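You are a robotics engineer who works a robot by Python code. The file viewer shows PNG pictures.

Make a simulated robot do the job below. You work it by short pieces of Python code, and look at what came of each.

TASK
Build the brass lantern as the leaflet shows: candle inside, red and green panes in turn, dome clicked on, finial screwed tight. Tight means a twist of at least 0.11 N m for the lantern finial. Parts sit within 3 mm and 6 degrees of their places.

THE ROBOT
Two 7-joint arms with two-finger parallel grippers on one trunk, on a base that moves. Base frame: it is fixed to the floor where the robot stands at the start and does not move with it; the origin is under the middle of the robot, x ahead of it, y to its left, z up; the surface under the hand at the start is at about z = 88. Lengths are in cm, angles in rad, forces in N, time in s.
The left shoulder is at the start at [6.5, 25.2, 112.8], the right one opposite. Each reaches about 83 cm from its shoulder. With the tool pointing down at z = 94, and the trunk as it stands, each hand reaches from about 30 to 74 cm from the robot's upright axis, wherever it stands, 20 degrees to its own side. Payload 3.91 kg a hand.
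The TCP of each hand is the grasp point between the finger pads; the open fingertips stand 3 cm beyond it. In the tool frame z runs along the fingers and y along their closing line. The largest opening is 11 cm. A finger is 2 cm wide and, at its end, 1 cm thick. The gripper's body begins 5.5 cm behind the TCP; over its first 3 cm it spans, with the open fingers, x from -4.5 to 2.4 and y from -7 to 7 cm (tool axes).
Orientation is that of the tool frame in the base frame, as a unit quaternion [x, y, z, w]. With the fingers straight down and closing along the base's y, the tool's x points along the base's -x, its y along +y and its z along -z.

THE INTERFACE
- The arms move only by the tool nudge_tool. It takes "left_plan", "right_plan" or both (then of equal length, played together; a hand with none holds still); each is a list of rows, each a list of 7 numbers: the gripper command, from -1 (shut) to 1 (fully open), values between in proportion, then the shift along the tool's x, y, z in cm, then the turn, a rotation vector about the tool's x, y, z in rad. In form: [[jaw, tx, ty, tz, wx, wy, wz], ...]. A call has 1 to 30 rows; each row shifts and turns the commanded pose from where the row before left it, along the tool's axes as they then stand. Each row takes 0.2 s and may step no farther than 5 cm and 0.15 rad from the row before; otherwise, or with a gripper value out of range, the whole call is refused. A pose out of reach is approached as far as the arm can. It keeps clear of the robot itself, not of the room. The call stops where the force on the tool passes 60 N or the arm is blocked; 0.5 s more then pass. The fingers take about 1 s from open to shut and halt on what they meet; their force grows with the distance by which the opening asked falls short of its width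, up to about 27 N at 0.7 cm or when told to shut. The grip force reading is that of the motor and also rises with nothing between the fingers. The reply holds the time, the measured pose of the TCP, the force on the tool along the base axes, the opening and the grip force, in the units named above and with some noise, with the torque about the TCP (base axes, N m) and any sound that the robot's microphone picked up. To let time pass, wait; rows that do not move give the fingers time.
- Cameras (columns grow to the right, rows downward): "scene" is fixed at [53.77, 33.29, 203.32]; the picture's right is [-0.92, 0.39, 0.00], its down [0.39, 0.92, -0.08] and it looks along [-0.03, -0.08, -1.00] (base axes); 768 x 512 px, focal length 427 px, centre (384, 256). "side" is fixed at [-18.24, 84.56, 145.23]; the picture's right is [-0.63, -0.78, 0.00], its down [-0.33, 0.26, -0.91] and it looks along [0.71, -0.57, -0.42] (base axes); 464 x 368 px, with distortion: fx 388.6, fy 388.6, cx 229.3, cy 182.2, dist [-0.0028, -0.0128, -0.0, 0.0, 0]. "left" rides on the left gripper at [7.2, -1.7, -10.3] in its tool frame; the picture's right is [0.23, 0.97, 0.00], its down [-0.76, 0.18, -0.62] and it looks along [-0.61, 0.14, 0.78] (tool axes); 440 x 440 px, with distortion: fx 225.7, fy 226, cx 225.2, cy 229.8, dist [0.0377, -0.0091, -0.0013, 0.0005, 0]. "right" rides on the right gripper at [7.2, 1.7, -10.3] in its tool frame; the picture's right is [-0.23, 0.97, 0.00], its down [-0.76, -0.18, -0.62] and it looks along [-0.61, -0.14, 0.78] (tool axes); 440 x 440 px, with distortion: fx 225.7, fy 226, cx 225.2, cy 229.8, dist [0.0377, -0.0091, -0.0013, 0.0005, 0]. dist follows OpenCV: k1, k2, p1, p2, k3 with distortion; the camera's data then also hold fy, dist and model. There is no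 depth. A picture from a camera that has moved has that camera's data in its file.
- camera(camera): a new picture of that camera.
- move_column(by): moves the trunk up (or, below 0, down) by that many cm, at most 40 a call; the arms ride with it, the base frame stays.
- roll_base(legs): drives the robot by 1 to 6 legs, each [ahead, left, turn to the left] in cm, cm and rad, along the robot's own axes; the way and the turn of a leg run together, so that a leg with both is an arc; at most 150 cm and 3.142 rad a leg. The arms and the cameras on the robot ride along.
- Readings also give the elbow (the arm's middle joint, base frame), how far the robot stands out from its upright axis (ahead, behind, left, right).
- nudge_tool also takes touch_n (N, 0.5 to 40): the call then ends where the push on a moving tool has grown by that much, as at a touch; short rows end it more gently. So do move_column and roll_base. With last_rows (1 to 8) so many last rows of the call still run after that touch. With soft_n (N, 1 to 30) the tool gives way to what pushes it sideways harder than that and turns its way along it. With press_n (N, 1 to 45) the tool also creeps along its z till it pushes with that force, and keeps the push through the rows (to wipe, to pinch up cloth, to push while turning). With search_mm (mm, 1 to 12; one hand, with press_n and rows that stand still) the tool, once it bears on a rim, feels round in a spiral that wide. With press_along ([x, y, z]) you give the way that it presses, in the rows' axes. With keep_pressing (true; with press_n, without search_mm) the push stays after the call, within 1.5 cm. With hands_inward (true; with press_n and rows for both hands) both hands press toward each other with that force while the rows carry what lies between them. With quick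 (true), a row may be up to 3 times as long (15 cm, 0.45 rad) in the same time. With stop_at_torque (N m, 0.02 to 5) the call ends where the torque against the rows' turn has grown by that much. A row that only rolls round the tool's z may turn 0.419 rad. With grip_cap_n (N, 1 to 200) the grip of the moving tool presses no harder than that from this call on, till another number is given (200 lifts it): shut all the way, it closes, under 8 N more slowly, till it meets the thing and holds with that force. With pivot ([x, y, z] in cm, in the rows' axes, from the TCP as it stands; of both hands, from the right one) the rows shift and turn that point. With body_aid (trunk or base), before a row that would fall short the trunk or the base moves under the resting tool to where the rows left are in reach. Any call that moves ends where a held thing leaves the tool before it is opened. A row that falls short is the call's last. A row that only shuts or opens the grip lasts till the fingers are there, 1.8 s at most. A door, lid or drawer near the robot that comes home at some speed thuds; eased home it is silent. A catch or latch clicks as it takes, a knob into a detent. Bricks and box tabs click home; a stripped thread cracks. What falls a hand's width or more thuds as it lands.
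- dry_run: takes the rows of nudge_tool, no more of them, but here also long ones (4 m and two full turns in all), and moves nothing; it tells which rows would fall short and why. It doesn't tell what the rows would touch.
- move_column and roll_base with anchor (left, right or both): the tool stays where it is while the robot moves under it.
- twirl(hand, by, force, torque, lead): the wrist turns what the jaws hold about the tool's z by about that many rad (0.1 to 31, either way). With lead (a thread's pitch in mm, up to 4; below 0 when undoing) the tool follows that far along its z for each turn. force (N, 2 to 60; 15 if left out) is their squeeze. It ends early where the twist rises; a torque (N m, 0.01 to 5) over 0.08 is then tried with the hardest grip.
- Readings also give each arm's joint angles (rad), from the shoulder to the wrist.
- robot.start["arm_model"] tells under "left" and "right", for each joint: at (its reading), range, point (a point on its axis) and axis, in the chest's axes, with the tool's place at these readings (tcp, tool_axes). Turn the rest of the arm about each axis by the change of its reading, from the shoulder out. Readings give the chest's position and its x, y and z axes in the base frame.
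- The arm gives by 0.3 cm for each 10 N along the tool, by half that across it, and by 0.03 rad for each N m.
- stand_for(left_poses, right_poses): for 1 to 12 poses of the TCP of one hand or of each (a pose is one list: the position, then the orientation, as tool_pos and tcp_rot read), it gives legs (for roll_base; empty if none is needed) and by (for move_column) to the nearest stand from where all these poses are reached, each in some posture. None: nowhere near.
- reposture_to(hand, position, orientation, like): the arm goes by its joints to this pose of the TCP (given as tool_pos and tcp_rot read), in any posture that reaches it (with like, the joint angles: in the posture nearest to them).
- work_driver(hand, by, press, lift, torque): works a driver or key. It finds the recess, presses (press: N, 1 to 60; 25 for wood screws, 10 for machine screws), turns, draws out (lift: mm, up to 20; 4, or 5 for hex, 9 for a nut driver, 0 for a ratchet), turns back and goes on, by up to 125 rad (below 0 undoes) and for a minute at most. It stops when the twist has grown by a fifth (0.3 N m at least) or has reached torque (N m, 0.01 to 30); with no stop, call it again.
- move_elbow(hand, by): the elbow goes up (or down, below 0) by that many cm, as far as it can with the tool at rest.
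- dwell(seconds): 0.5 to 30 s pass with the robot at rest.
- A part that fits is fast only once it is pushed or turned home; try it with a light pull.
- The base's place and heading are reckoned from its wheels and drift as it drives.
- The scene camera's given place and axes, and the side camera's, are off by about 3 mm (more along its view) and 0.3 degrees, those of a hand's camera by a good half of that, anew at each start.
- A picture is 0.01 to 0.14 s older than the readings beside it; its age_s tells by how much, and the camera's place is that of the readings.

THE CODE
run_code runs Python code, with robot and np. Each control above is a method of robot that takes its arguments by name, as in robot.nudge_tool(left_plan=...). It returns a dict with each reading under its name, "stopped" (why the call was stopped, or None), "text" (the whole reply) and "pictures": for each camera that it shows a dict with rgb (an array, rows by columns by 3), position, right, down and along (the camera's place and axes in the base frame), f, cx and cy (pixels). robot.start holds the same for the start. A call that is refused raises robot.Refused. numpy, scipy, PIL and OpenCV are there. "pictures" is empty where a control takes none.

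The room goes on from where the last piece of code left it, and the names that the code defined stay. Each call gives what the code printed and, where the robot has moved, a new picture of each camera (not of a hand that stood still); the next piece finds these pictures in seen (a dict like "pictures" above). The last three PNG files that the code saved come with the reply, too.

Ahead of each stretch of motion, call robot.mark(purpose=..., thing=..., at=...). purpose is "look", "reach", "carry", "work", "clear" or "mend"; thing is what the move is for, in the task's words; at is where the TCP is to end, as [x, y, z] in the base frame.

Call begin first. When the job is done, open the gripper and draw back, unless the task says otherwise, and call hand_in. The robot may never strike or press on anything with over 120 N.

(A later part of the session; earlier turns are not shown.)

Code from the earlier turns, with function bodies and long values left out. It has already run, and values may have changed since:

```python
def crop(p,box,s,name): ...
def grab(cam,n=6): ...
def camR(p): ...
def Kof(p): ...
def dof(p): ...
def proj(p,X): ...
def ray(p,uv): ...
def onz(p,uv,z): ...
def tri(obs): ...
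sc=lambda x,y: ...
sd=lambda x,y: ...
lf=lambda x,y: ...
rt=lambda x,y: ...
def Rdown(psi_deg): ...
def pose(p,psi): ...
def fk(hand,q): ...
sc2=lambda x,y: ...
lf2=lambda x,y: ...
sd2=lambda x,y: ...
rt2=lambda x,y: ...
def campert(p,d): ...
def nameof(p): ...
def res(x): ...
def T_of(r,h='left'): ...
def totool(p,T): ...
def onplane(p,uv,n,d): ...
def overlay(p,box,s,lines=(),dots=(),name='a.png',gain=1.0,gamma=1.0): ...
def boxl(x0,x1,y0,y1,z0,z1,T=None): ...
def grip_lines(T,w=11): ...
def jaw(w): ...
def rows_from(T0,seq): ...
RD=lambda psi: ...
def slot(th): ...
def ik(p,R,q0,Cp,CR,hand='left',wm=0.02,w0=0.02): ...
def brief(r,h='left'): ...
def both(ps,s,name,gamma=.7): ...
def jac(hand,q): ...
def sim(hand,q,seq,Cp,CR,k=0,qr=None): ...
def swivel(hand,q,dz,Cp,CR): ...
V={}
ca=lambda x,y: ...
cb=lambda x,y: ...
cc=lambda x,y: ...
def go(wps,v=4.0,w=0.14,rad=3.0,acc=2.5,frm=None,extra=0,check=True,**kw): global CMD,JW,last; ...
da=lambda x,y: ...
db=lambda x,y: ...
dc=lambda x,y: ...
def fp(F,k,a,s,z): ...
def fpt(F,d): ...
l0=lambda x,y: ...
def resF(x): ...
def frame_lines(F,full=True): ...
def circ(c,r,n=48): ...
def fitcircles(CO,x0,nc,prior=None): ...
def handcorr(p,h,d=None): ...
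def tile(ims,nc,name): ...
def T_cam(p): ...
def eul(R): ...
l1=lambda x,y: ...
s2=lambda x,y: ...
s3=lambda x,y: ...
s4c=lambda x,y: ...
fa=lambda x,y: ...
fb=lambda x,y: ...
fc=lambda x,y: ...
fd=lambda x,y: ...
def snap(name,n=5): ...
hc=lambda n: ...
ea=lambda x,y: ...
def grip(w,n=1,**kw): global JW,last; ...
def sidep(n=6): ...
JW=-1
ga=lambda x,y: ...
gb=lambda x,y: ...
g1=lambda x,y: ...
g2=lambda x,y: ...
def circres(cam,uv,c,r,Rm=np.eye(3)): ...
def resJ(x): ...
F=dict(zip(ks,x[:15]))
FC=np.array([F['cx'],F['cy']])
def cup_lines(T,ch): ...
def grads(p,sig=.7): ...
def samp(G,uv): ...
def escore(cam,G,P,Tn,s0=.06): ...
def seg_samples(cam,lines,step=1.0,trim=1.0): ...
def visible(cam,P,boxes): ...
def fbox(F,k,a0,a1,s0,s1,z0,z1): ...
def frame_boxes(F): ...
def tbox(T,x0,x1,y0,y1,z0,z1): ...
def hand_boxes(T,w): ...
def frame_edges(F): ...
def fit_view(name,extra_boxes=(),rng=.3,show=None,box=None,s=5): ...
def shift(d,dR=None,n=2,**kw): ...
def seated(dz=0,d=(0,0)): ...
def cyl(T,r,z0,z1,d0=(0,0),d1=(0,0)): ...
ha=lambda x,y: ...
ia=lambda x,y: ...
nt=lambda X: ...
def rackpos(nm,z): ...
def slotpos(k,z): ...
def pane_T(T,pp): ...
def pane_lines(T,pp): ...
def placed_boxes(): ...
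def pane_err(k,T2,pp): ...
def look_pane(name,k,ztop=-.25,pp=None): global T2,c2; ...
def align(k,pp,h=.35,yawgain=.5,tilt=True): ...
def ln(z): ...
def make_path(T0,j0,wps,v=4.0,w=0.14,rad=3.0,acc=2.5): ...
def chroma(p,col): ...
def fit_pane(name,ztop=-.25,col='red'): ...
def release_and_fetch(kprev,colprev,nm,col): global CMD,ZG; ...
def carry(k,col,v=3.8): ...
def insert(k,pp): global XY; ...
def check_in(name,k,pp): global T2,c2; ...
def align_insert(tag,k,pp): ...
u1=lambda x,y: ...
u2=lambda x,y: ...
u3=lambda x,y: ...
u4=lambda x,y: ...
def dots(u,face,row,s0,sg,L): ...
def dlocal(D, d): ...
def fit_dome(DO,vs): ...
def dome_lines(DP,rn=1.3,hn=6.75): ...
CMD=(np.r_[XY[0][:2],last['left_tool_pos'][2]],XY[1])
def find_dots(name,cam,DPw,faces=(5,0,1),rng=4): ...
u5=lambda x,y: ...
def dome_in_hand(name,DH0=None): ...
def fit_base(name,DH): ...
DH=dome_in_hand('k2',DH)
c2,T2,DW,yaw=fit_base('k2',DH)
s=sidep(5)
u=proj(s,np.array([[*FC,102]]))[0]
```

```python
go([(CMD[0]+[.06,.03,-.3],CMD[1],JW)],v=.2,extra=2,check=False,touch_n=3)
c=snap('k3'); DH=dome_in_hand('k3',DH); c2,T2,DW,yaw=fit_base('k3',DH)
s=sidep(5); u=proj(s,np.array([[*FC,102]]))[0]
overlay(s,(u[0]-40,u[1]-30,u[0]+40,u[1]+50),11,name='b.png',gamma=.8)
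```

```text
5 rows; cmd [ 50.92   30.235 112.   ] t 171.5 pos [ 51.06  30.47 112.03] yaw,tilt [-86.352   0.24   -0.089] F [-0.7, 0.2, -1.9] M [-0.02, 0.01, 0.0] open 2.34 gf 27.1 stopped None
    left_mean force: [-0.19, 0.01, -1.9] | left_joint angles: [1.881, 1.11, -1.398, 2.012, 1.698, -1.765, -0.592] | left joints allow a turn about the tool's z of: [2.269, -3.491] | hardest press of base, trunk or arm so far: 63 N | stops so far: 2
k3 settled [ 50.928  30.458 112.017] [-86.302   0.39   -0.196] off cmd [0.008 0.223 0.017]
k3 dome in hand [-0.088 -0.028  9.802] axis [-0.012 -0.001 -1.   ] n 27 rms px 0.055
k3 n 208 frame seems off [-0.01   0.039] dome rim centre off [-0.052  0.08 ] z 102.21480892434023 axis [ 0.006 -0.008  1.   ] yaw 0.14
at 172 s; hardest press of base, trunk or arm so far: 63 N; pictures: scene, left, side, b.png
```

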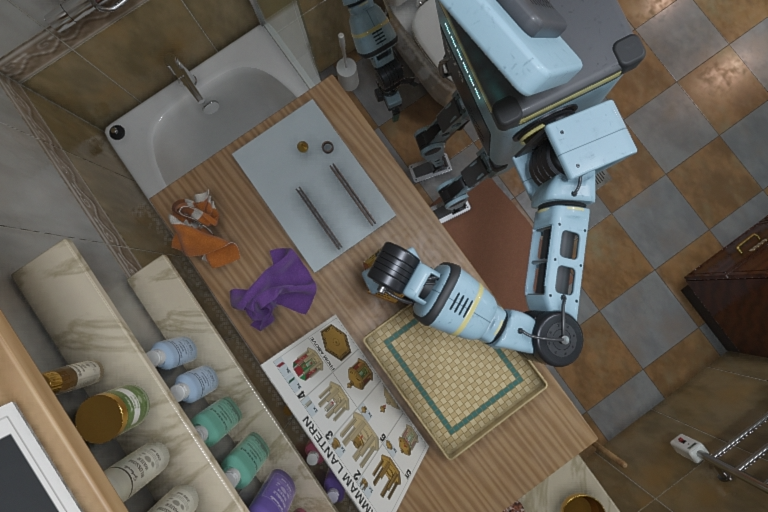

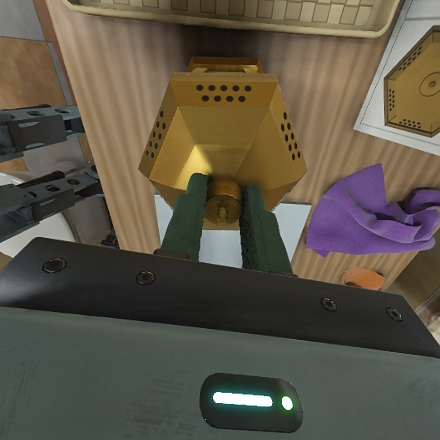

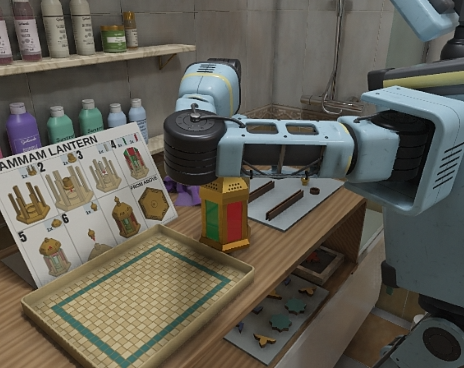

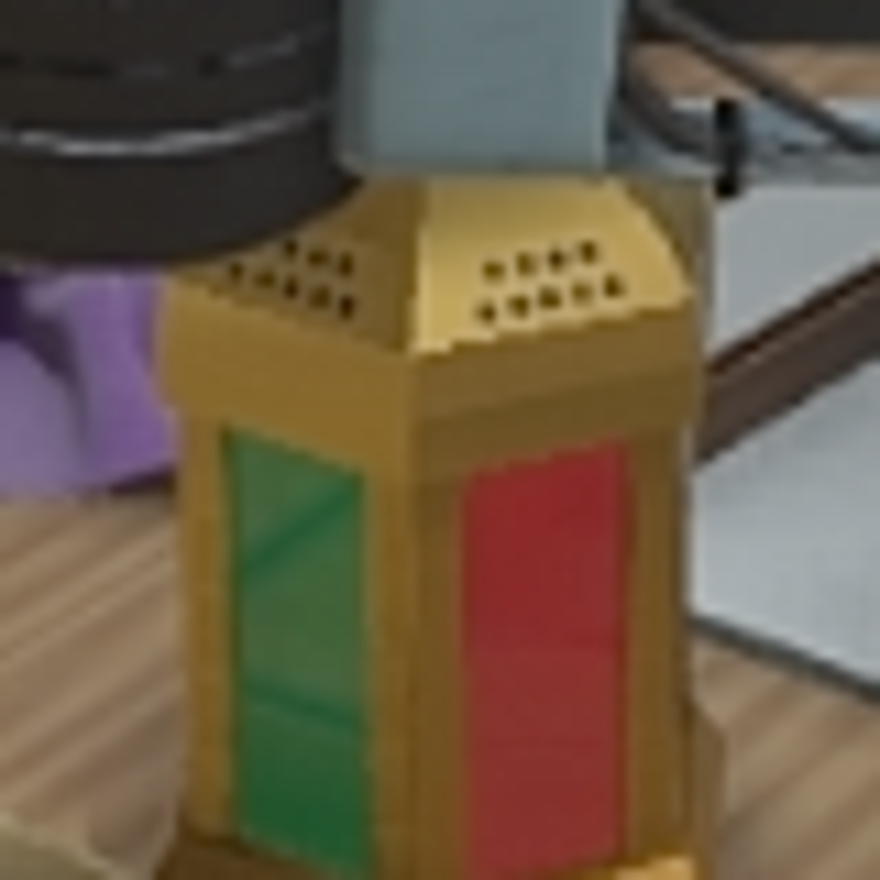

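```python
go([(CMD[0]+[.0,-.02,-1.6],CMD[1],JW)],v=.18,extra=2,check=False,touch_n=7)
c=snap('k4'); DH2=dome_in_hand('k4',DH); c2,T2,DW,yaw=fit_base('k4',DH2)
s=sidep(5); u=proj(s,np.array([[*FC,102]]))[0]
overlay(s,(u[0]-40,u[1]-30,u[0]+40,u[1]+50),11,name='b.png',gamma=.8)
```

```text
13 rows; cmd [ 50.92   30.215 110.4  ] t 174.0 pos [ 50.94  30.46 111.22] yaw,tilt [-86.352   0.078  -0.084] F [-1.1, 2.5, -2.7] M [0.01, -0.09, 0.0] open 2.34 gf 27.6 stopped stopped in row 10 (left hand): the force on the tool changed by as much as was asked; the commanded pose now lies on the row's line, as far along as the tool got
    left_joint angles: [1.862, 1.115, -1.401, 2.019, 1.681, -1.749, -0.592] | left joints allow a turn about the tool's z of: [2.269, -3.491] | heard: snap | hardest press of base, trunk or arm so far: 63 N | stops so far: 2 | stopped in row 10 (left hand): the force on the tool changed by as much as was asked; the commanded pose now lies on the row's line, as far along as the tool got
k4 settled [ 50.822  30.43  111.187] [-86.263   0.169  -0.139] off cmd [-0.118 -0.03  -0.033]
k4 dome in hand [-0.125 -0.015  9.801] axis [-0.006 -0.003 -1.   ] n 27 rms px 0.061
k4 n 213 frame seems off [-0.124 -0.019] dome rim centre off [0.01  0.083] z 101.38646341319469 axis [ 0.    -0.004  1.   ] yaw 0.21
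at 174 s; hardest press of base, trunk or arm so far: 63 N; pictures: scene, left, side, b.png
```

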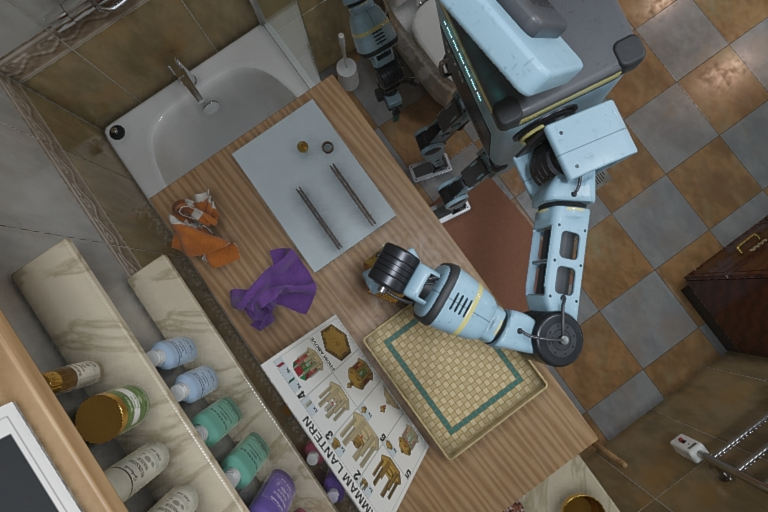

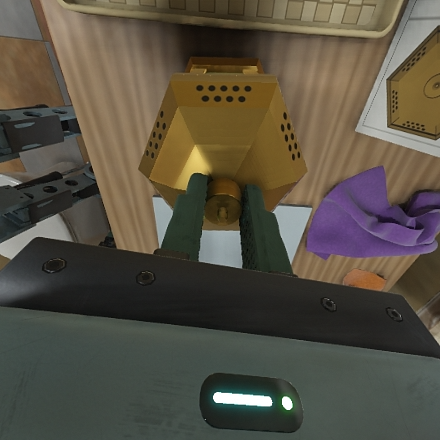

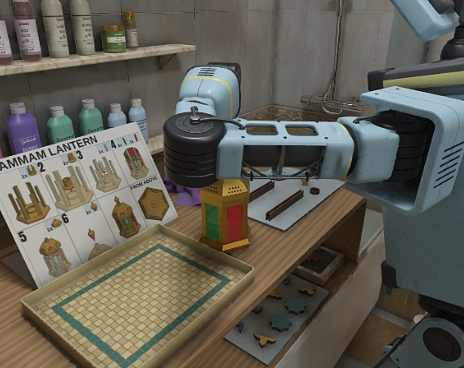

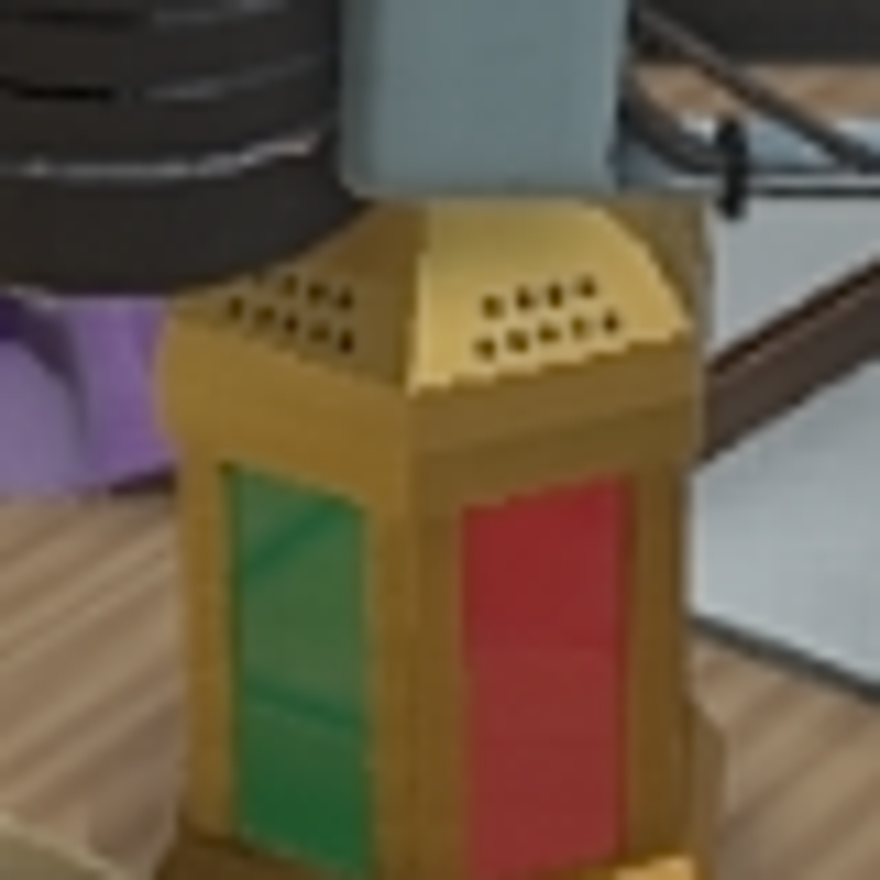

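```python
robot.mark(purpose='work',thing='dome',at=[50.9,30.3,111.1])
CMD=(np.r_[50.92,30.22,111.2],RD(-86.53))
last=robot.nudge_tool(left_plan=[[-1,0,0,0,0,0,0]]*5,press_n=16); brief(last)
c=snap('k5'); DH2=dome_in_hand('k5',DH); c2,T2,DW,yaw=fit_base('k5',DH2)
s=sidep(5); u=proj(s,np.array([[*FC,102]]))[0]
overlay(s,(u[0]-40,u[1]-30,u[0]+40,u[1]+50),11,name='b.png',gamma=.8)
```

```text
t 175.1 pos [ 50.94  30.45 111.21] yaw,tilt [-86.597   0.     -0.   ] F [-2.5, 4.6, 13.9] M [0.01, 0.11, 0.1] open 2.34 gf 27.1 stopped None
    left_mean force: [-2.06, 4.59, 12.48] | left_joint angles: [1.857, 1.114, -1.398, 2.019, 1.677, -1.749, -0.597] | left joints allow a turn about the tool's z of: [2.269, -3.491] | hardest press of base, trunk or arm so far: 63 N | stops so far: 2
k5 settled [ 50.811  30.417 111.182] [-86.501   0.011  -0.049] off cmd [-0.109  0.197 -0.018]
k5 dome in hand [-0.131 -0.041  9.79 ] axis [-0.005  0.001 -1.   ] n 27 rms px 0.053
k5 n 213 frame seems off [-0.108 -0.013] dome rim centre off [-0.017  0.072] z 101.3920385139585 axis [ 0.002 -0.004  1.   ] yaw 0.18
at 175 s; hardest press of base, trunk or arm so far: 63 N; pictures: scene, side, b.png
```

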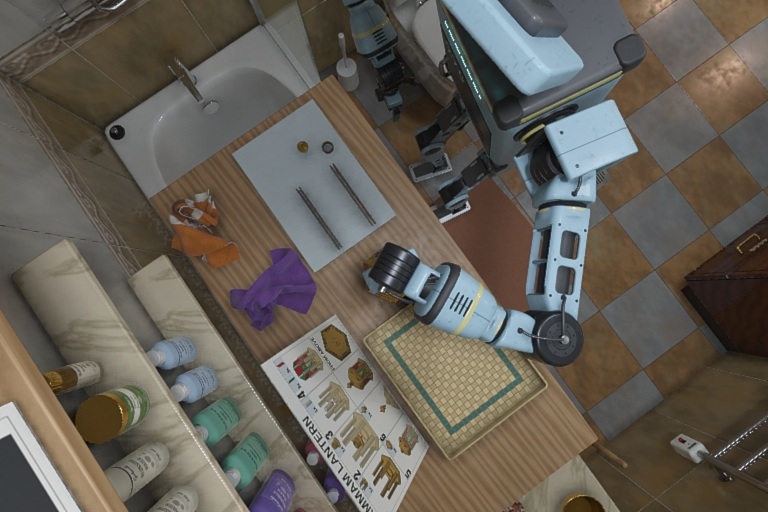

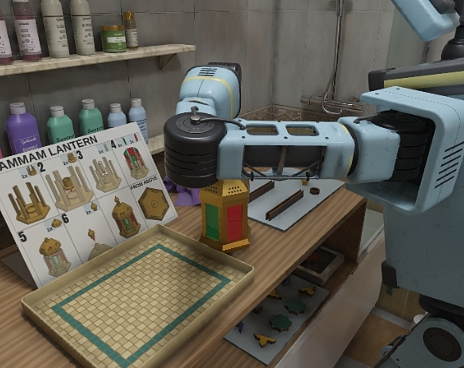

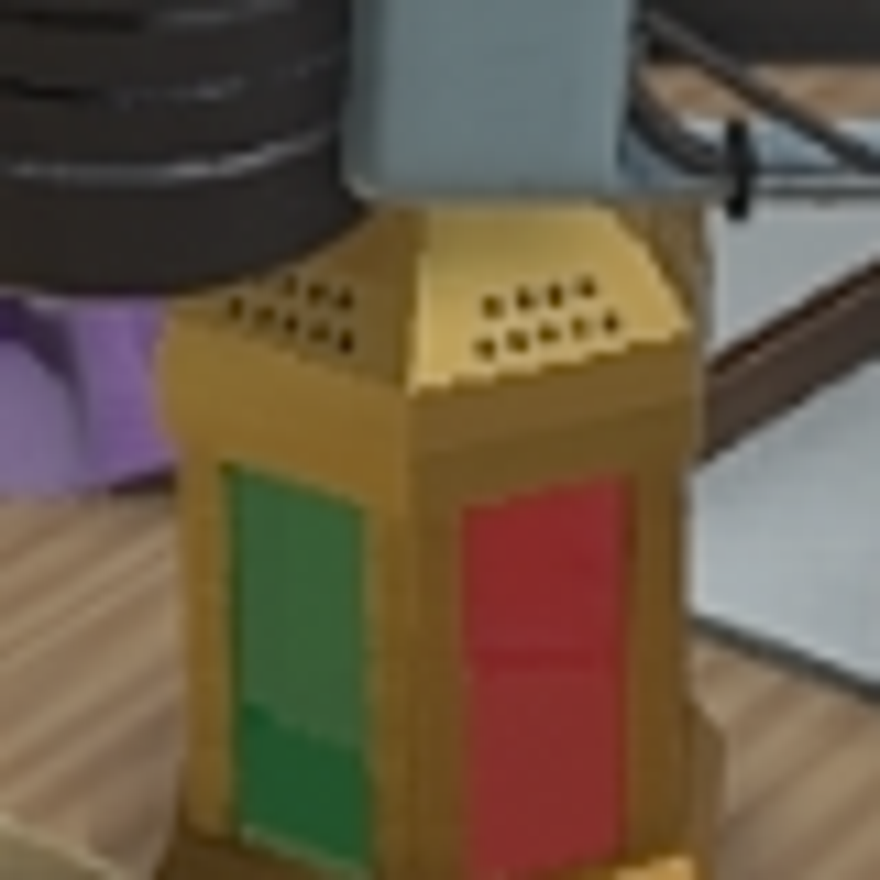

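```python
Rt=RD(-86.53)
d=Rt.T@np.array([-.02,.06,.62])/3
last=robot.nudge_tool(left_plan=[[-1,*d,0,0,0]]*3+[[-1,0,0,0,0,0,0]]*3); brief(last)
c=snap('k6'); DH2=dome_in_hand('k6',DH); c2,T2,DW,yaw=fit_base('k6',DH2)
s=sidep(5); u=proj(s,np.array([[*FC,102]]))[0]
overlay(s,(u[0]-40,u[1]-20,u[0]+40,u[1]+66),11,name='b.png',gamma=.8)
```

```text
t 176.4 pos [ 50.94  30.45 111.21] yaw,tilt [-86.597   0.     -0.   ] F [-0.4, -0.7, -0.8] M [0.0, 0.05, 0.0] open 2.34 gf 26.9 stopped None
    left_mean force: [-0.13, -0.25, -1.03] | left_joint angles: [1.857, 1.117, -1.396, 2.023, 1.677, -1.751, -0.595] | left joints allow a turn about the tool's z of: [2.269, -3.491] | hardest press of base, trunk or arm so far: 63 N | stops so far: 2
k6 settled [ 50.817  30.427 111.181] [-86.507   0.028  -0.048] off cmd [-0.103  0.207 -0.019]
k6 dome in hand [-0.132 -0.037  9.788] axis [-0.005  0.    -1.   ] n 27 rms px 0.052
k6 n 213 frame seems off [-0.098 -0.002] dome rim centre off [-0.019  0.072] z 101.39319972828049 axis [ 0.001 -0.004  1.   ] yaw 0.19
at 176 s; hardest press of base, trunk or arm so far: 63 N; pictures: scene, side, b.png
```

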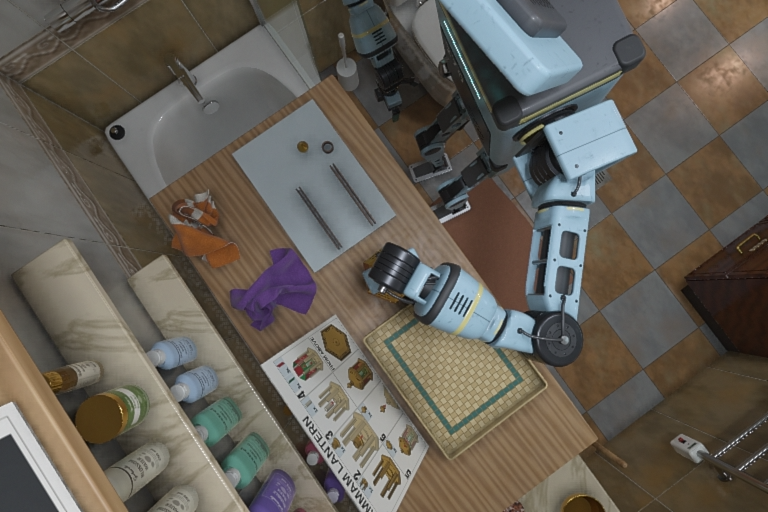

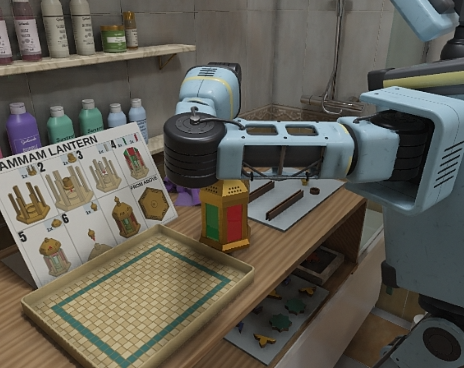

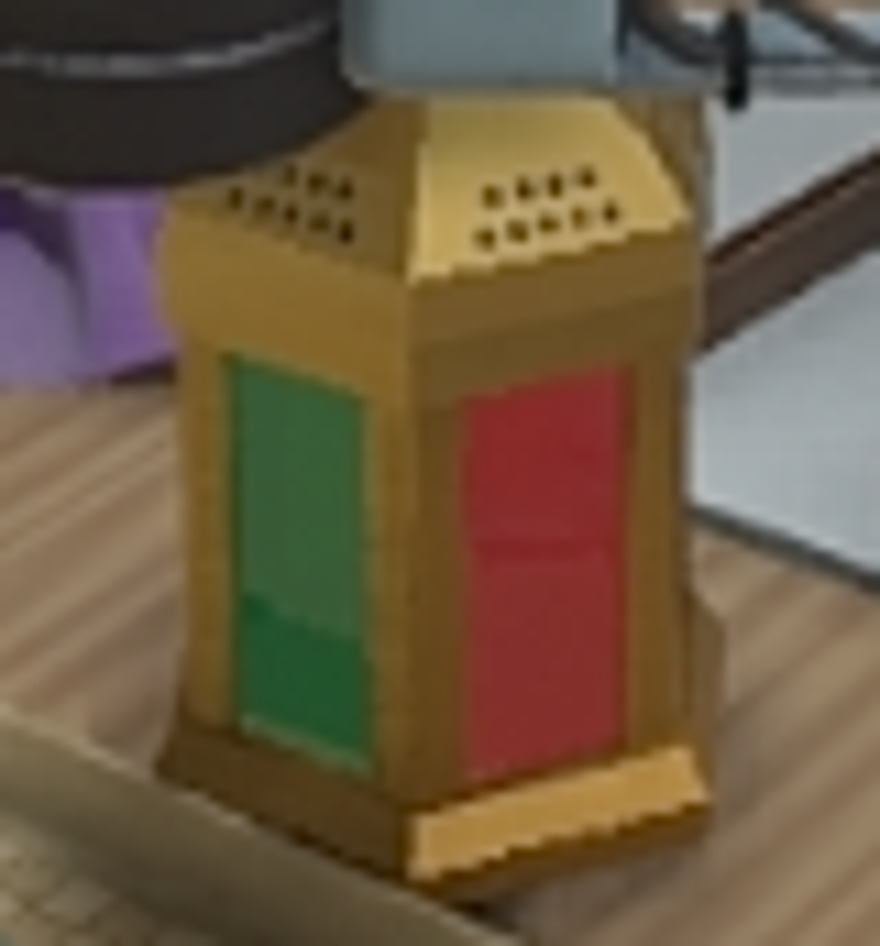

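```python
last=robot.nudge_tool(left_plan=[[-1,0,0,-.11,0,0,0]]*2+[[-1,0,0,0,0,0,0]]*3); brief(last)
c=snap('k7'); DH2=dome_in_hand('k7',DH); c2,T2,DW,yaw=fit_base('k7',DH2)
s=sidep(5); u=proj(s,np.array([[*FC,102]]))[0]
overlay(s,(u[0]-40,u[1]-20,u[0]+40,u[1]+66),11,name='b.png',gamma=.8)
```

```text
t 177.8 pos [ 51.06  30.44 111.44] yaw,tilt [-86.597   0.     -0.   ] F [0.0, 0.5, -2.0] M [-0.03, 0.05, 0.0] open 2.34 gf 27.2 stopped None
    left_mean force: [-0.41, -0.45, -5.07] | left_joint angles: [1.861, 1.115, -1.393, 2.021, 1.682, -1.756, -0.595] | left joints allow a turn about the tool's z of: [2.269, -3.491] | heard: pop | hardest press of base, trunk or arm so far: 63 N | stops so far: 2
k7 settled [ 50.94   30.513 111.507] [-86.535  -0.066  -0.065] off cmd [0.02  0.293 0.307]
k7 dome in hand [-0.134 -0.037  9.788] axis [-0.005  0.001 -1.   ] n 27 rms px 0.051
k7 n 209 frame seems off [0.027 0.055] dome rim centre off [-0.004  0.096] z 101.71891817607828 axis [-0.    -0.003  1.   ] yaw 0.16
at 178 s; hardest press of base, trunk or arm so far: 63 N; pictures: scene, side, b.png
```

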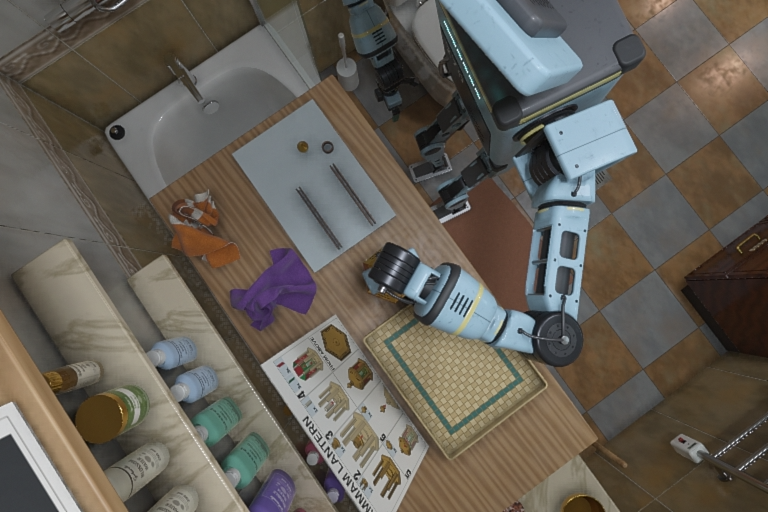

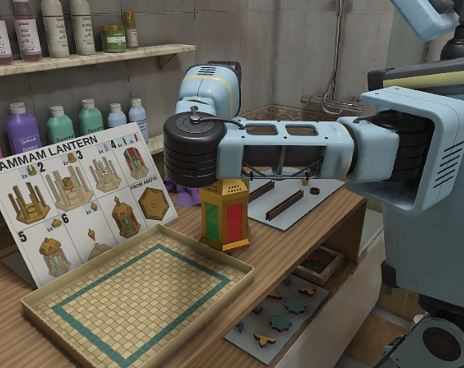

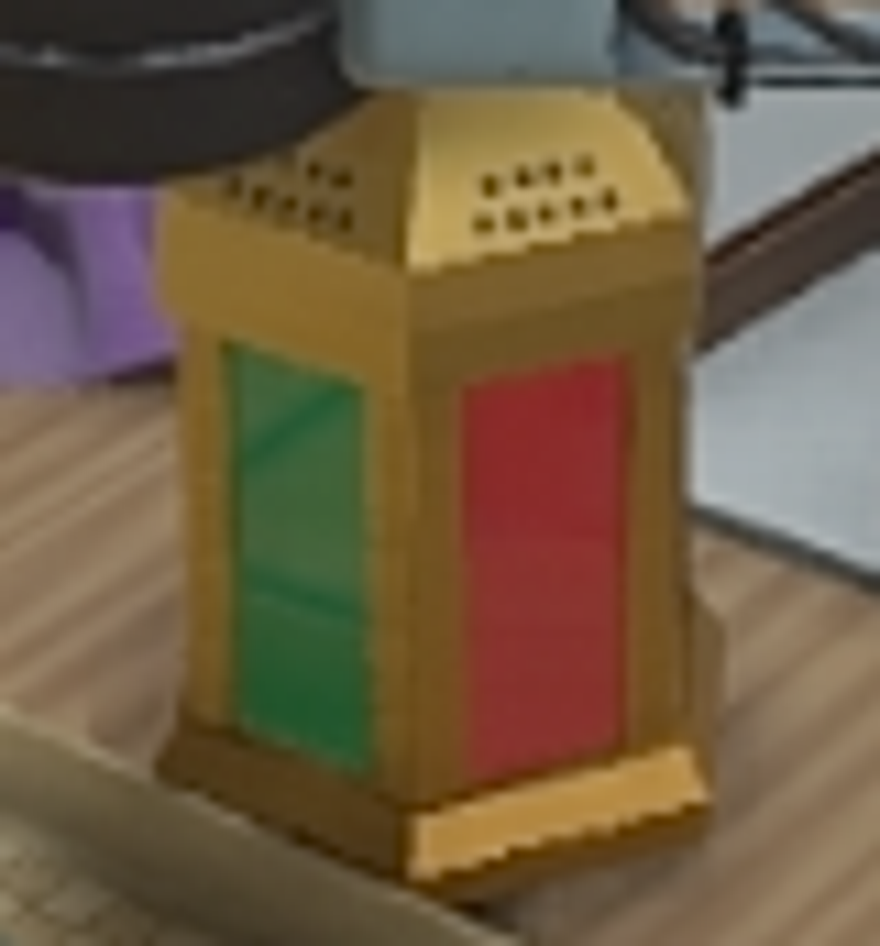

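```python
robot.mark(purpose='mend',thing='dome',at=[50.9,30.3,112.8])
CMD=(np.r_[50.90,30.28,111.45],RD(-86.53))
go([(CMD[0]+[.0,-.03,1.4],CMD[1],JW)],v=.4,extra=1,check=False)
c=snap('k8'); DH2=dome_in_hand('k8',DH); c2,T2,DW,yaw=fit_base('k8',DH2)
s=sidep(5); u=proj(s,np.array([[*FC,102]]))[0]
overlay(s,(u[0]-40,u[1]-20,u[0]+40,u[1]+66),11,name='b.png',gamma=.8)
```

```text
7 rows; cmd [ 50.9   30.25 112.85] t 179.3 pos [ 50.95  30.45 112.91] yaw,tilt [-86.597   0.     -0.   ] F [-0.6, 0.0, -1.8] M [-0.02, -0.04, 0.02] open 2.34 gf 26.5 stopped None
    left_joint angles: [1.883, 1.105, -1.374, 2.012, 1.707, -1.787, -0.588] | left joints allow a turn about the tool's z of: [2.269, -3.491] | hardest press of base, trunk or arm so far: 63 N | stops so far: 2
k8 settled [ 50.832  30.359 112.898] [-86.46    0.033  -0.101] off cmd [-0.068  0.109  0.048]
k8 dome in hand [-0.129 -0.037  9.79 ] axis [-0.006  0.001 -1.   ] n 27 rms px 0.054
k8 n 227 frame seems off [-0.025  0.029] dome rim centre off [-0.078 -0.033] z 103.10761127369007 axis [ 0.001 -0.004  1.   ] yaw 0.24
at 179 s; hardest press of base, trunk or arm so far: 63 N; pictures: scene, left, side, b.png
```

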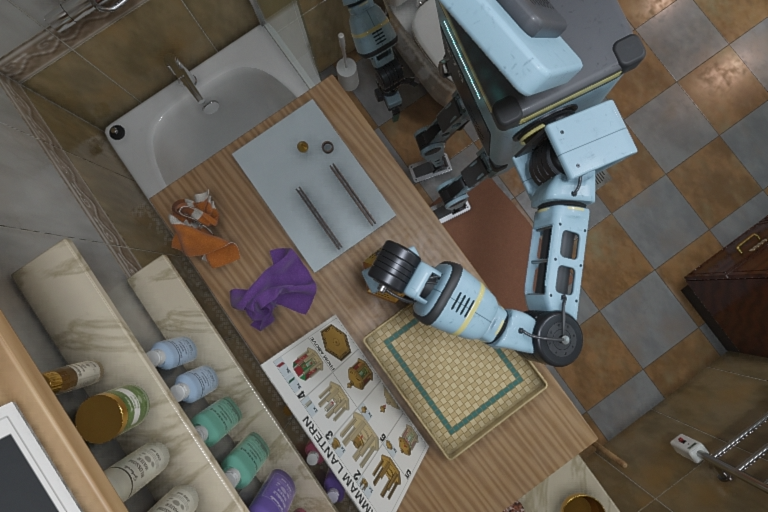

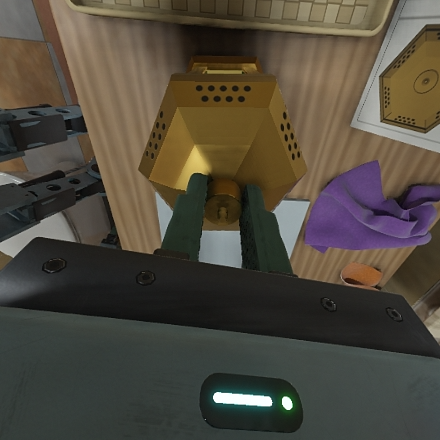

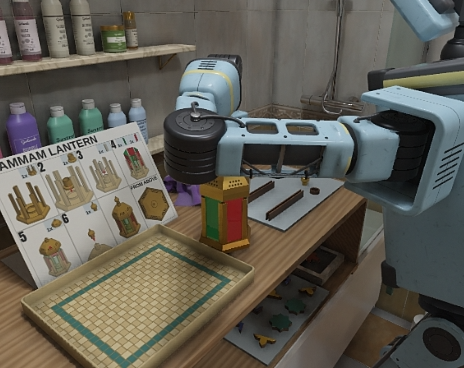

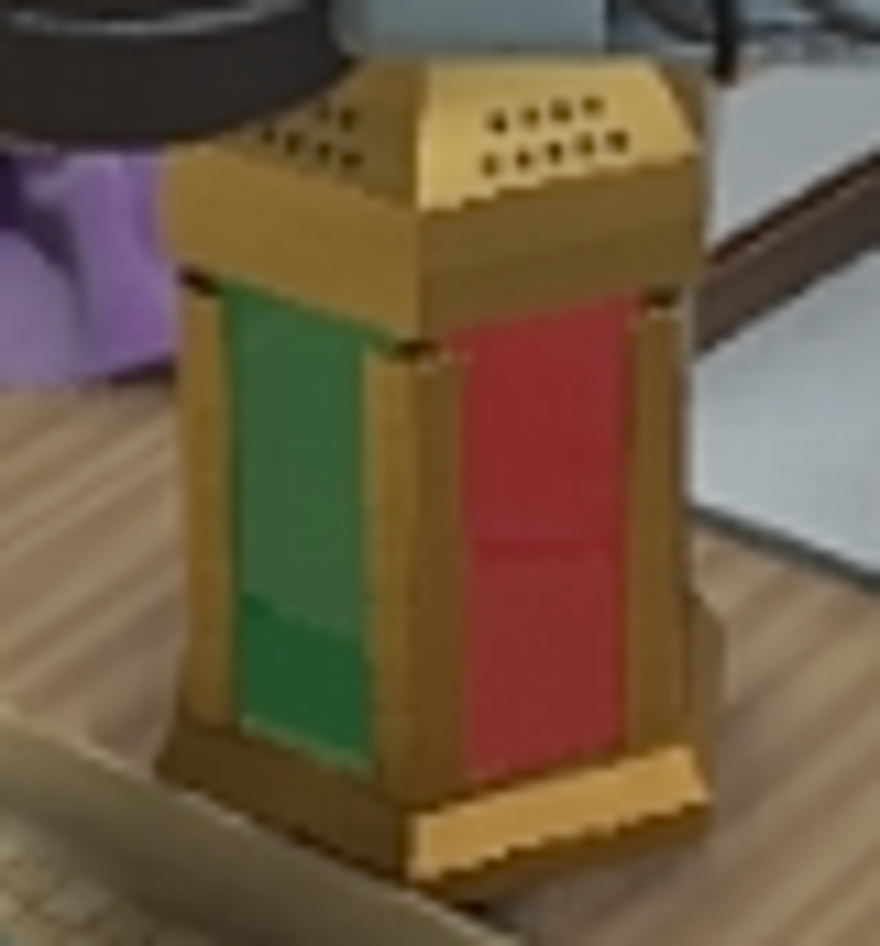

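```python
robot.mark(purpose='work',thing='dome',at=[50.9,30.3,111.2])
go([(CMD[0]+[.03,.0,-2.1],CMD[1],JW)],v=.18,extra=1,check=False,touch_n=4)
c=snap('k9'); DH2=dome_in_hand('k9',DH); c2,T2,DW,yaw=fit_base('k9',DH2)
if DW[0][2]<101.9:
    last=robot.nudge_tool(left_plan=[[-1,0,0,0,0,0,0]]*6,press_n=25); brief(last)
    c=snap('k10'); DH2=dome_in_hand('k10',DH); c2,T2,DW,yaw=fit_base('k10',DH2)
s=sidep(5); u=proj(s,np.array([[*FC,102]]))[0]
overlay(s,(u[0]-40,u[1]-20,u[0]+40,u[1]+66),11,name='b.png',gamma=.8)
```

```text
15 rows; cmd [ 50.93  30.25 110.75] t 182.3 pos [ 51.04  30.6  111.23] yaw,tilt [-86.597   0.     -0.   ] F [1.3, 3.6, -3.7] M [-0.02, 0.03, -0.02] open 2.34 gf 27.1 stopped stopped in row 12 (left hand): the force on the tool changed by as much as was asked; the commanded pose now lies on the row's line, as far along as the tool got
    left_joint angles: [1.848, 1.115, -1.384, 2.025, 1.676, -1.756, -0.592] | left joints allow a turn about the tool's z of: [2.269, -3.491] | heard: snap | hardest press of base, trunk or arm so far: 63 N | stops so far: 2 | stopped in row 12 (left hand): the force on the tool changed by as much as was asked; the commanded pose now lies on the row's line, as far along as the tool got
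k9 settled [ 50.887  30.48  111.109] [-86.463   0.059  -0.042] off cmd [-0.153 -0.12  -0.121]
k9 dome in hand [-0.136 -0.036  9.788] axis [-0.004  0.001 -1.   ] n 27 rms px 0.051
k9 n 208 frame seems off [-0.036  0.045] dome rim centre off [-0.015  0.075] z 101.32125453000114 axis [ 0.002 -0.004  1.   ] yaw 0.23
t 183.7 pos [ 51.04  30.48 110.97] yaw,tilt [-86.514  -0.324   0.01 ] F [-0.2, 5.1, 23.3] M [0.08, 0.22, -0.03] open 2.31 gf 27.2 stopped None
    left_mean force: [0.71, 5.35, 16.3] | left_joint angles: [1.838, 1.115, -1.382, 2.025, 1.665, -1.747, -0.593] | left joints allow a turn about the tool's z of: [2.269, -3.491] | hardest press of base, trunk or arm so far: 63 N | stops so far: 2
k10 settled [ 50.903  30.364 110.747] [-86.356  -0.233  -0.096] off cmd [-0.137 -0.236 -0.483]
k10 dome in hand [-0.06  -0.074  9.528] axis [-0.005  0.006 -1.   ] n 27 rms px 0.064
k10 n 215 frame seems off [-0.034 -0.01 ] dome rim centre off [0.004 0.079] z 101.21863059639084 axis [ 0.002 -0.003  1.   ] yaw 0.31
at 184 s; hardest press of base, trunk or arm so far: 63 N; pictures: scene, left, side, b.png
```

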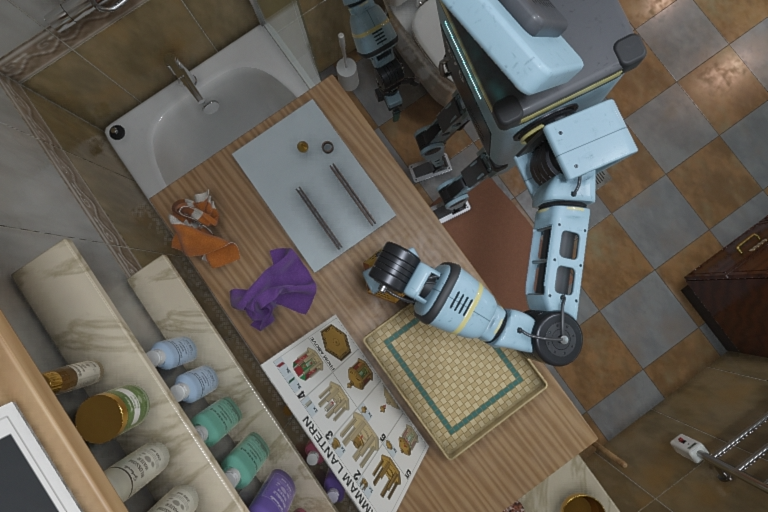

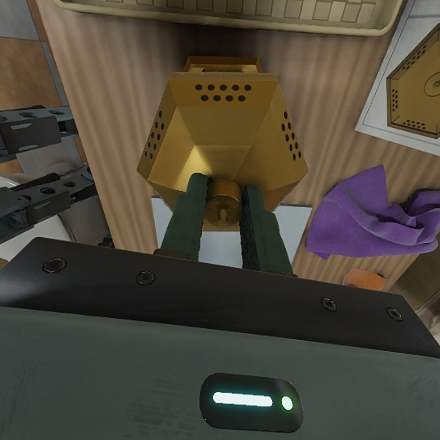

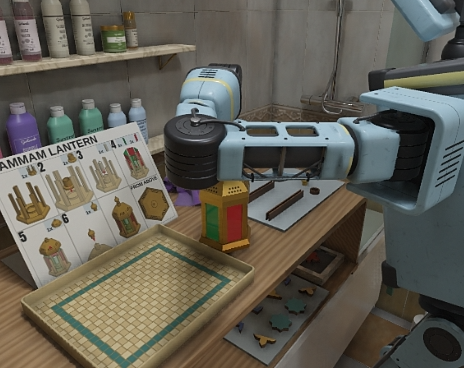

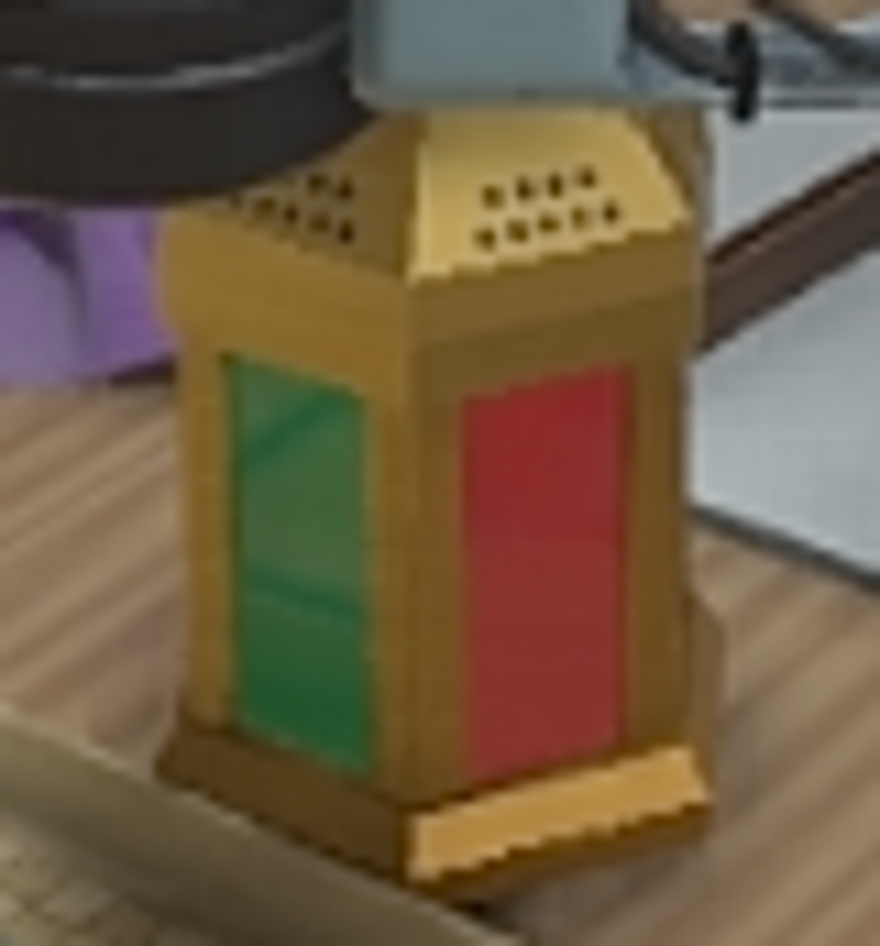

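```python
d=Rt.T@np.array([.0,.06,.9])/4
last=robot.nudge_tool(left_plan=[[-1,*d,0,0,0]]*4+[[-1,0,0,0,0,0,0]]*3); brief(last)
for i in range(4):
    fz=last['left_mean force'][2]
    if fz<-4.0 or 'pop' in last['text']: break
    dz=min(.2,max(.03,(fz+4.4)/45))
    last=robot.nudge_tool(left_plan=[[-1,0,0,-dz,0,0,0]]+[[-1,0,0,0,0,0,0]]*3); print(dz); brief(last)
c=snap('k11'); DH2=dome_in_hand('k11',DH2); c2,T2,DW,yaw=fit_base('k11',DH2)
s=sidep(5); u=proj(s,np.array([[*FC,102]]))[0]
overlay(s,(u[0]-40,u[1]-20,u[0]+40,u[1]+66),11,name='b.png',gamma=.8)
```

```text
t 185.2 pos [ 51.04  30.48 110.96] yaw,tilt [-86.514  -0.408  -0.069] F [2.7, 2.1, -1.4] M [0.03, -0.01, 0.01] open 2.31 gf 27.1 stopped None
    left_mean force: [2.72, 1.72, -0.93] | left_joint angles: [1.836, 1.117, -1.377, 2.03, 1.667, -1.751, -0.588] | left joints allow a turn about the tool's z of: [2.269, -3.491] | hardest press of base, trunk or arm so far: 63 N | stops so far: 2
0.07711111111111112
t 186.1 pos [ 51.04  30.48 110.96] yaw,tilt [-86.514  -0.408  -0.069] F [2.1, 1.5, -0.5] M [0.03, -0.06, -0.05] open 2.31 gf 26.6 stopped None
    left_mean force: [2.95, 1.96, -0.89] | left_joint angles: [1.836, 1.117, -1.377, 2.03, 1.667, -1.751, -0.59] | left joints allow a turn about the tool's z of: [2.269, -3.491] | hardest press of base, trunk or arm so far: 63 N | stops so far: 2
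0.078
t 187.0 pos [ 51.04  30.48 110.96] yaw,tilt [-86.514  -0.408  -0.069] F [3.3, 0.9, -5.4] M [0.05, -0.09, -0.01] open 2.31 gf 27.3 stopped None
    left_mean force: [3.3, 1.63, -5.58] | left_joint angles: [1.836, 1.117, -1.377, 2.032, 1.667, -1.751, -0.588] | left joints allow a turn about the tool's z of: [2.269, -3.491] | hardest press of base, trunk or arm so far: 63 N | stops so far: 2
k11 settled [ 50.93   30.323 110.916] [-86.438  -0.163  -0.029] off cmd [-0.11  -0.277 -0.314]
k11 dome in hand [-0.053 -0.06   9.533] axis [-0.006  0.004 -1.   ] n 27 rms px 0.068
k11 n 221 frame seems off [ 0.042 -0.019] dome rim centre off [-0.042  0.065] z 101.38270844170373 axis [ 0.001 -0.005  1.   ] yaw 0.25
at 187 s; hardest press of base, trunk or arm so far: 63 N; pictures: scene, side, b.png
```

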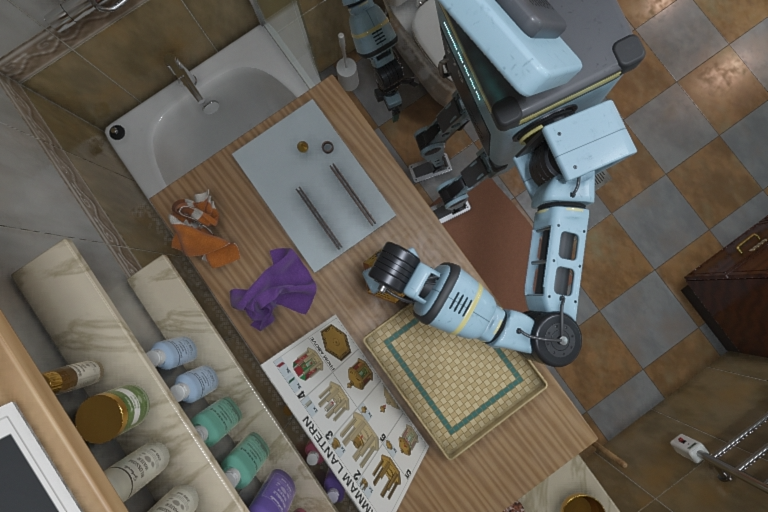

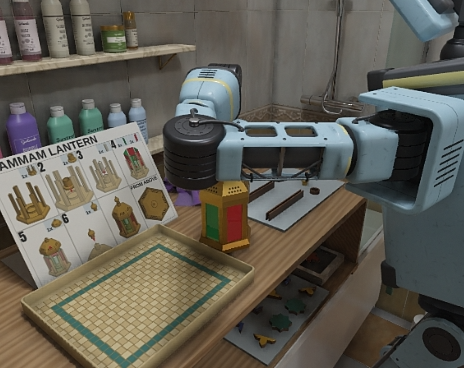

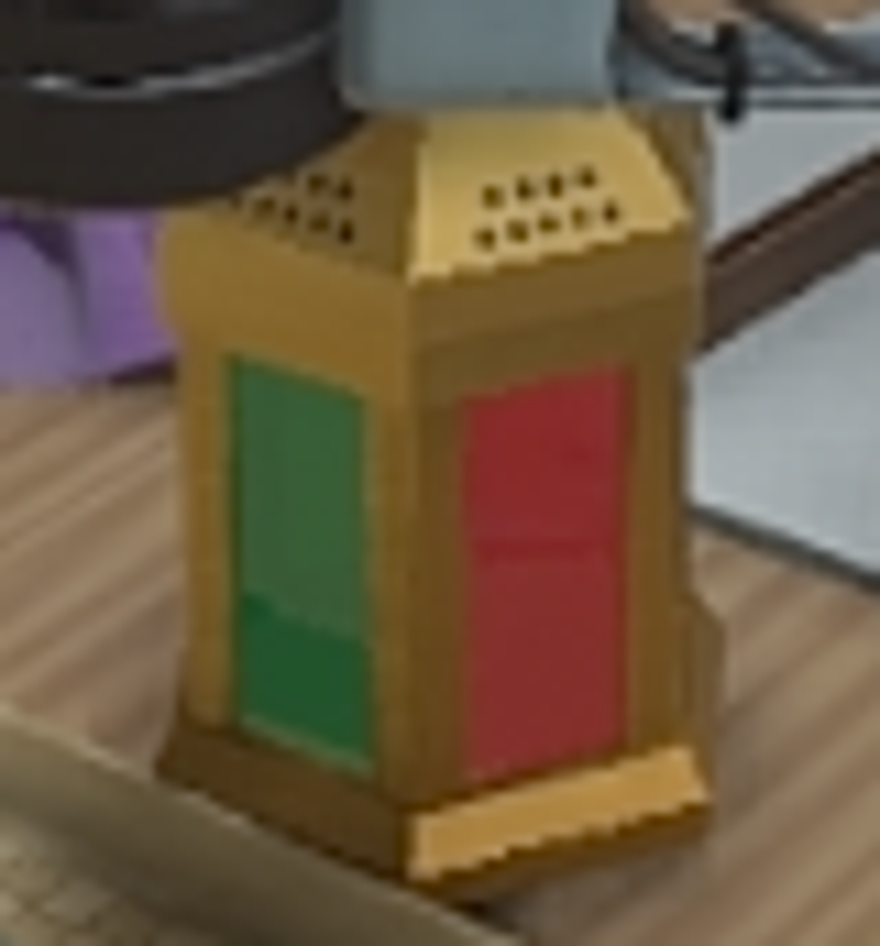

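```python
robot.mark(purpose='clear',thing='dome',at=[50.9,30.3,117])
JW=jaw(5.5)
last=robot.nudge_tool(left_plan=[[-1,0,0,.1,0,0,0],[JW,0,0,0,0,0,0]]); brief(last)
c=snap('k12'); DH3=dome_in_hand('k12',DH2); c2,T2,DW,yaw=fit_base('k12',DH3)
ims=[]
for nme in V:
    try: cam=hc(nme)
    except Exception as e: continue
    X=np.array([[59.0,-10.4,91.]]); dz=(X[0]-cam['position'])@cam['along']
    if dz<=0: continue
    u=proj(cam,X)[0]; dist=np.linalg.norm(X[0]-cam['position'])
    if 10<u[0]<430 and 10<u[1]<260: print(nme,u,round(dist,1),cam['position'])
```

```text
t 187.9 pos [ 51.04  30.36 110.91] yaw,tilt [-86.598  -0.407  -0.069] F [-0.1, 0.3, -0.6] M [0.03, -0.03, 0.01] open 5.51 gf 0.0 stopped None
    left_joint angles: [1.836, 1.114, -1.375, 2.03, 1.669, -1.752, -0.588] | left joints allow a turn about the tool's z of: [2.269, -3.491] | hardest press of base, trunk or arm so far: 63 N | stops so far: 2
k12 settled [ 50.917  30.409 110.945] [-86.377  -0.218  -0.01 ] off cmd [-0.123 -0.191 -0.285]
k12 dome in hand [ 0.037 -0.016  9.635] axis [-0.005  0.003 -1.   ] n 27 rms px 0.066
k12 n 166 frame seems off [0.056 0.159] dome rim centre off [-0.021  0.069] z 101.31081274612228 axis [-0.001 -0.005  1.   ] yaw 0.33
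s4 [254.243 139.875] 64.8 [ 42.69   22.029 144.672]
s1 [ 18.973 146.562] 68.7 [ 32.59   28.594 141.072]
c1 [275.659 185.544] 24.5 [ 50.796  -1.102 112.082]
c2 [290.53 219.06] 19.6 [ 50.656  -1.242 106.182]
f1 [ 53.336 254.862] 60.1 [ 48.161  37.854 125.132]
f2 [ 51.192 258.968] 59.7 [ 48.051  38.043 124.162]
h0 [138.83  237.236] 28.0 [ 60.603   9.195 110.922]
i0 [231.843 252.044] 27.8 [ 49.774   6.735 110.902]
j1 [125.488 101.383] 24.3 [ 62.867  -1.748 113.382]
j2 [108.132 112.663] 20.6 [ 62.548  -1.778 109.322]
at 188 s; hardest press of base, trunk or arm so far: 63 N; pictures: scene, left, side
```

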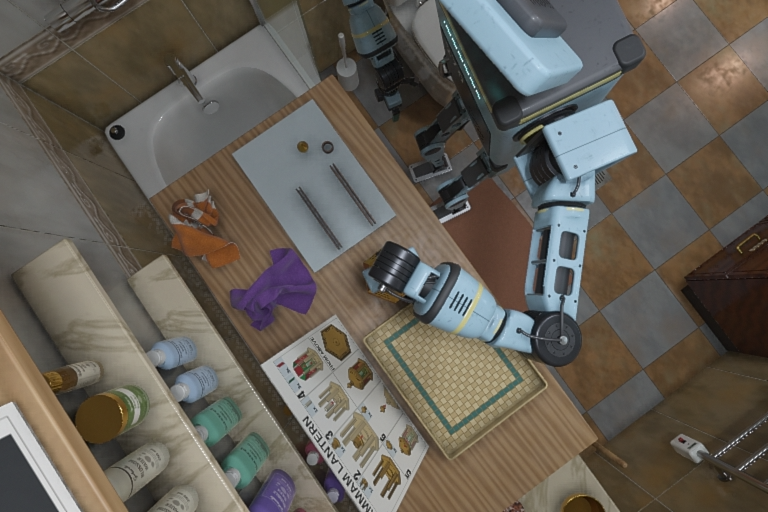

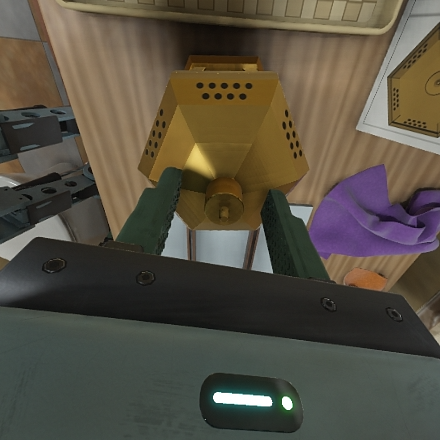

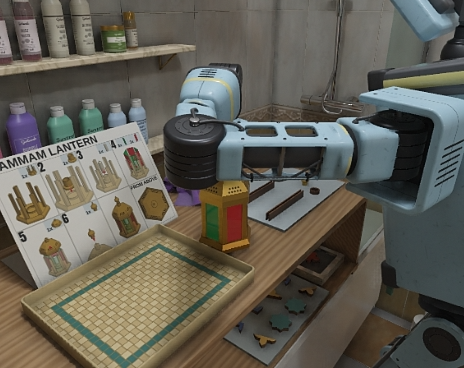

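```python
ims=[];FB={}
for nme in('c1','c2','j1','j2','h0','i0'):
    cam=hc(nme); u=proj(cam,np.array([[59.0,-10.4,91.3]]))[0]; b=(int(u[0])-35,int(u[1])-35,int(u[0])+35,int(u[1])+35); FB[nme]=b
    ims.append(overlay(cam,b,7,name=None,gamma=.7))
tile(ims,3,'a.png'); print(FB)
s=sidep(8); u=proj(s,np.array([[59.0,-10.4,91.3]]))[0]; print(u)
i1=overlay(s,(u[0]-16,u[1]-16,u[0]+16,u[1]+16),18,name=None,gamma=.8)
i2=overlay(hc('k12'),(195,170,259,234),9,name=None,gamma=.7)
tile([i1,i2],2,'b.png')
overlay(s,(0,115,190,300),6,name='c.png')
```

```text
{'c1': (241, 151, 311, 221), 'c2': (256, 186, 326, 256), 'j1': (89, 67, 159, 137), 'j2': (71, 78, 141, 148), 'h0': (103, 203, 173, 273), 'i0': (196, 218, 266, 288)}
[304.699 178.647]
at 188 s; hardest press of base, trunk or arm so far: 63 N; pictures: a.png, b.png, c.png
```

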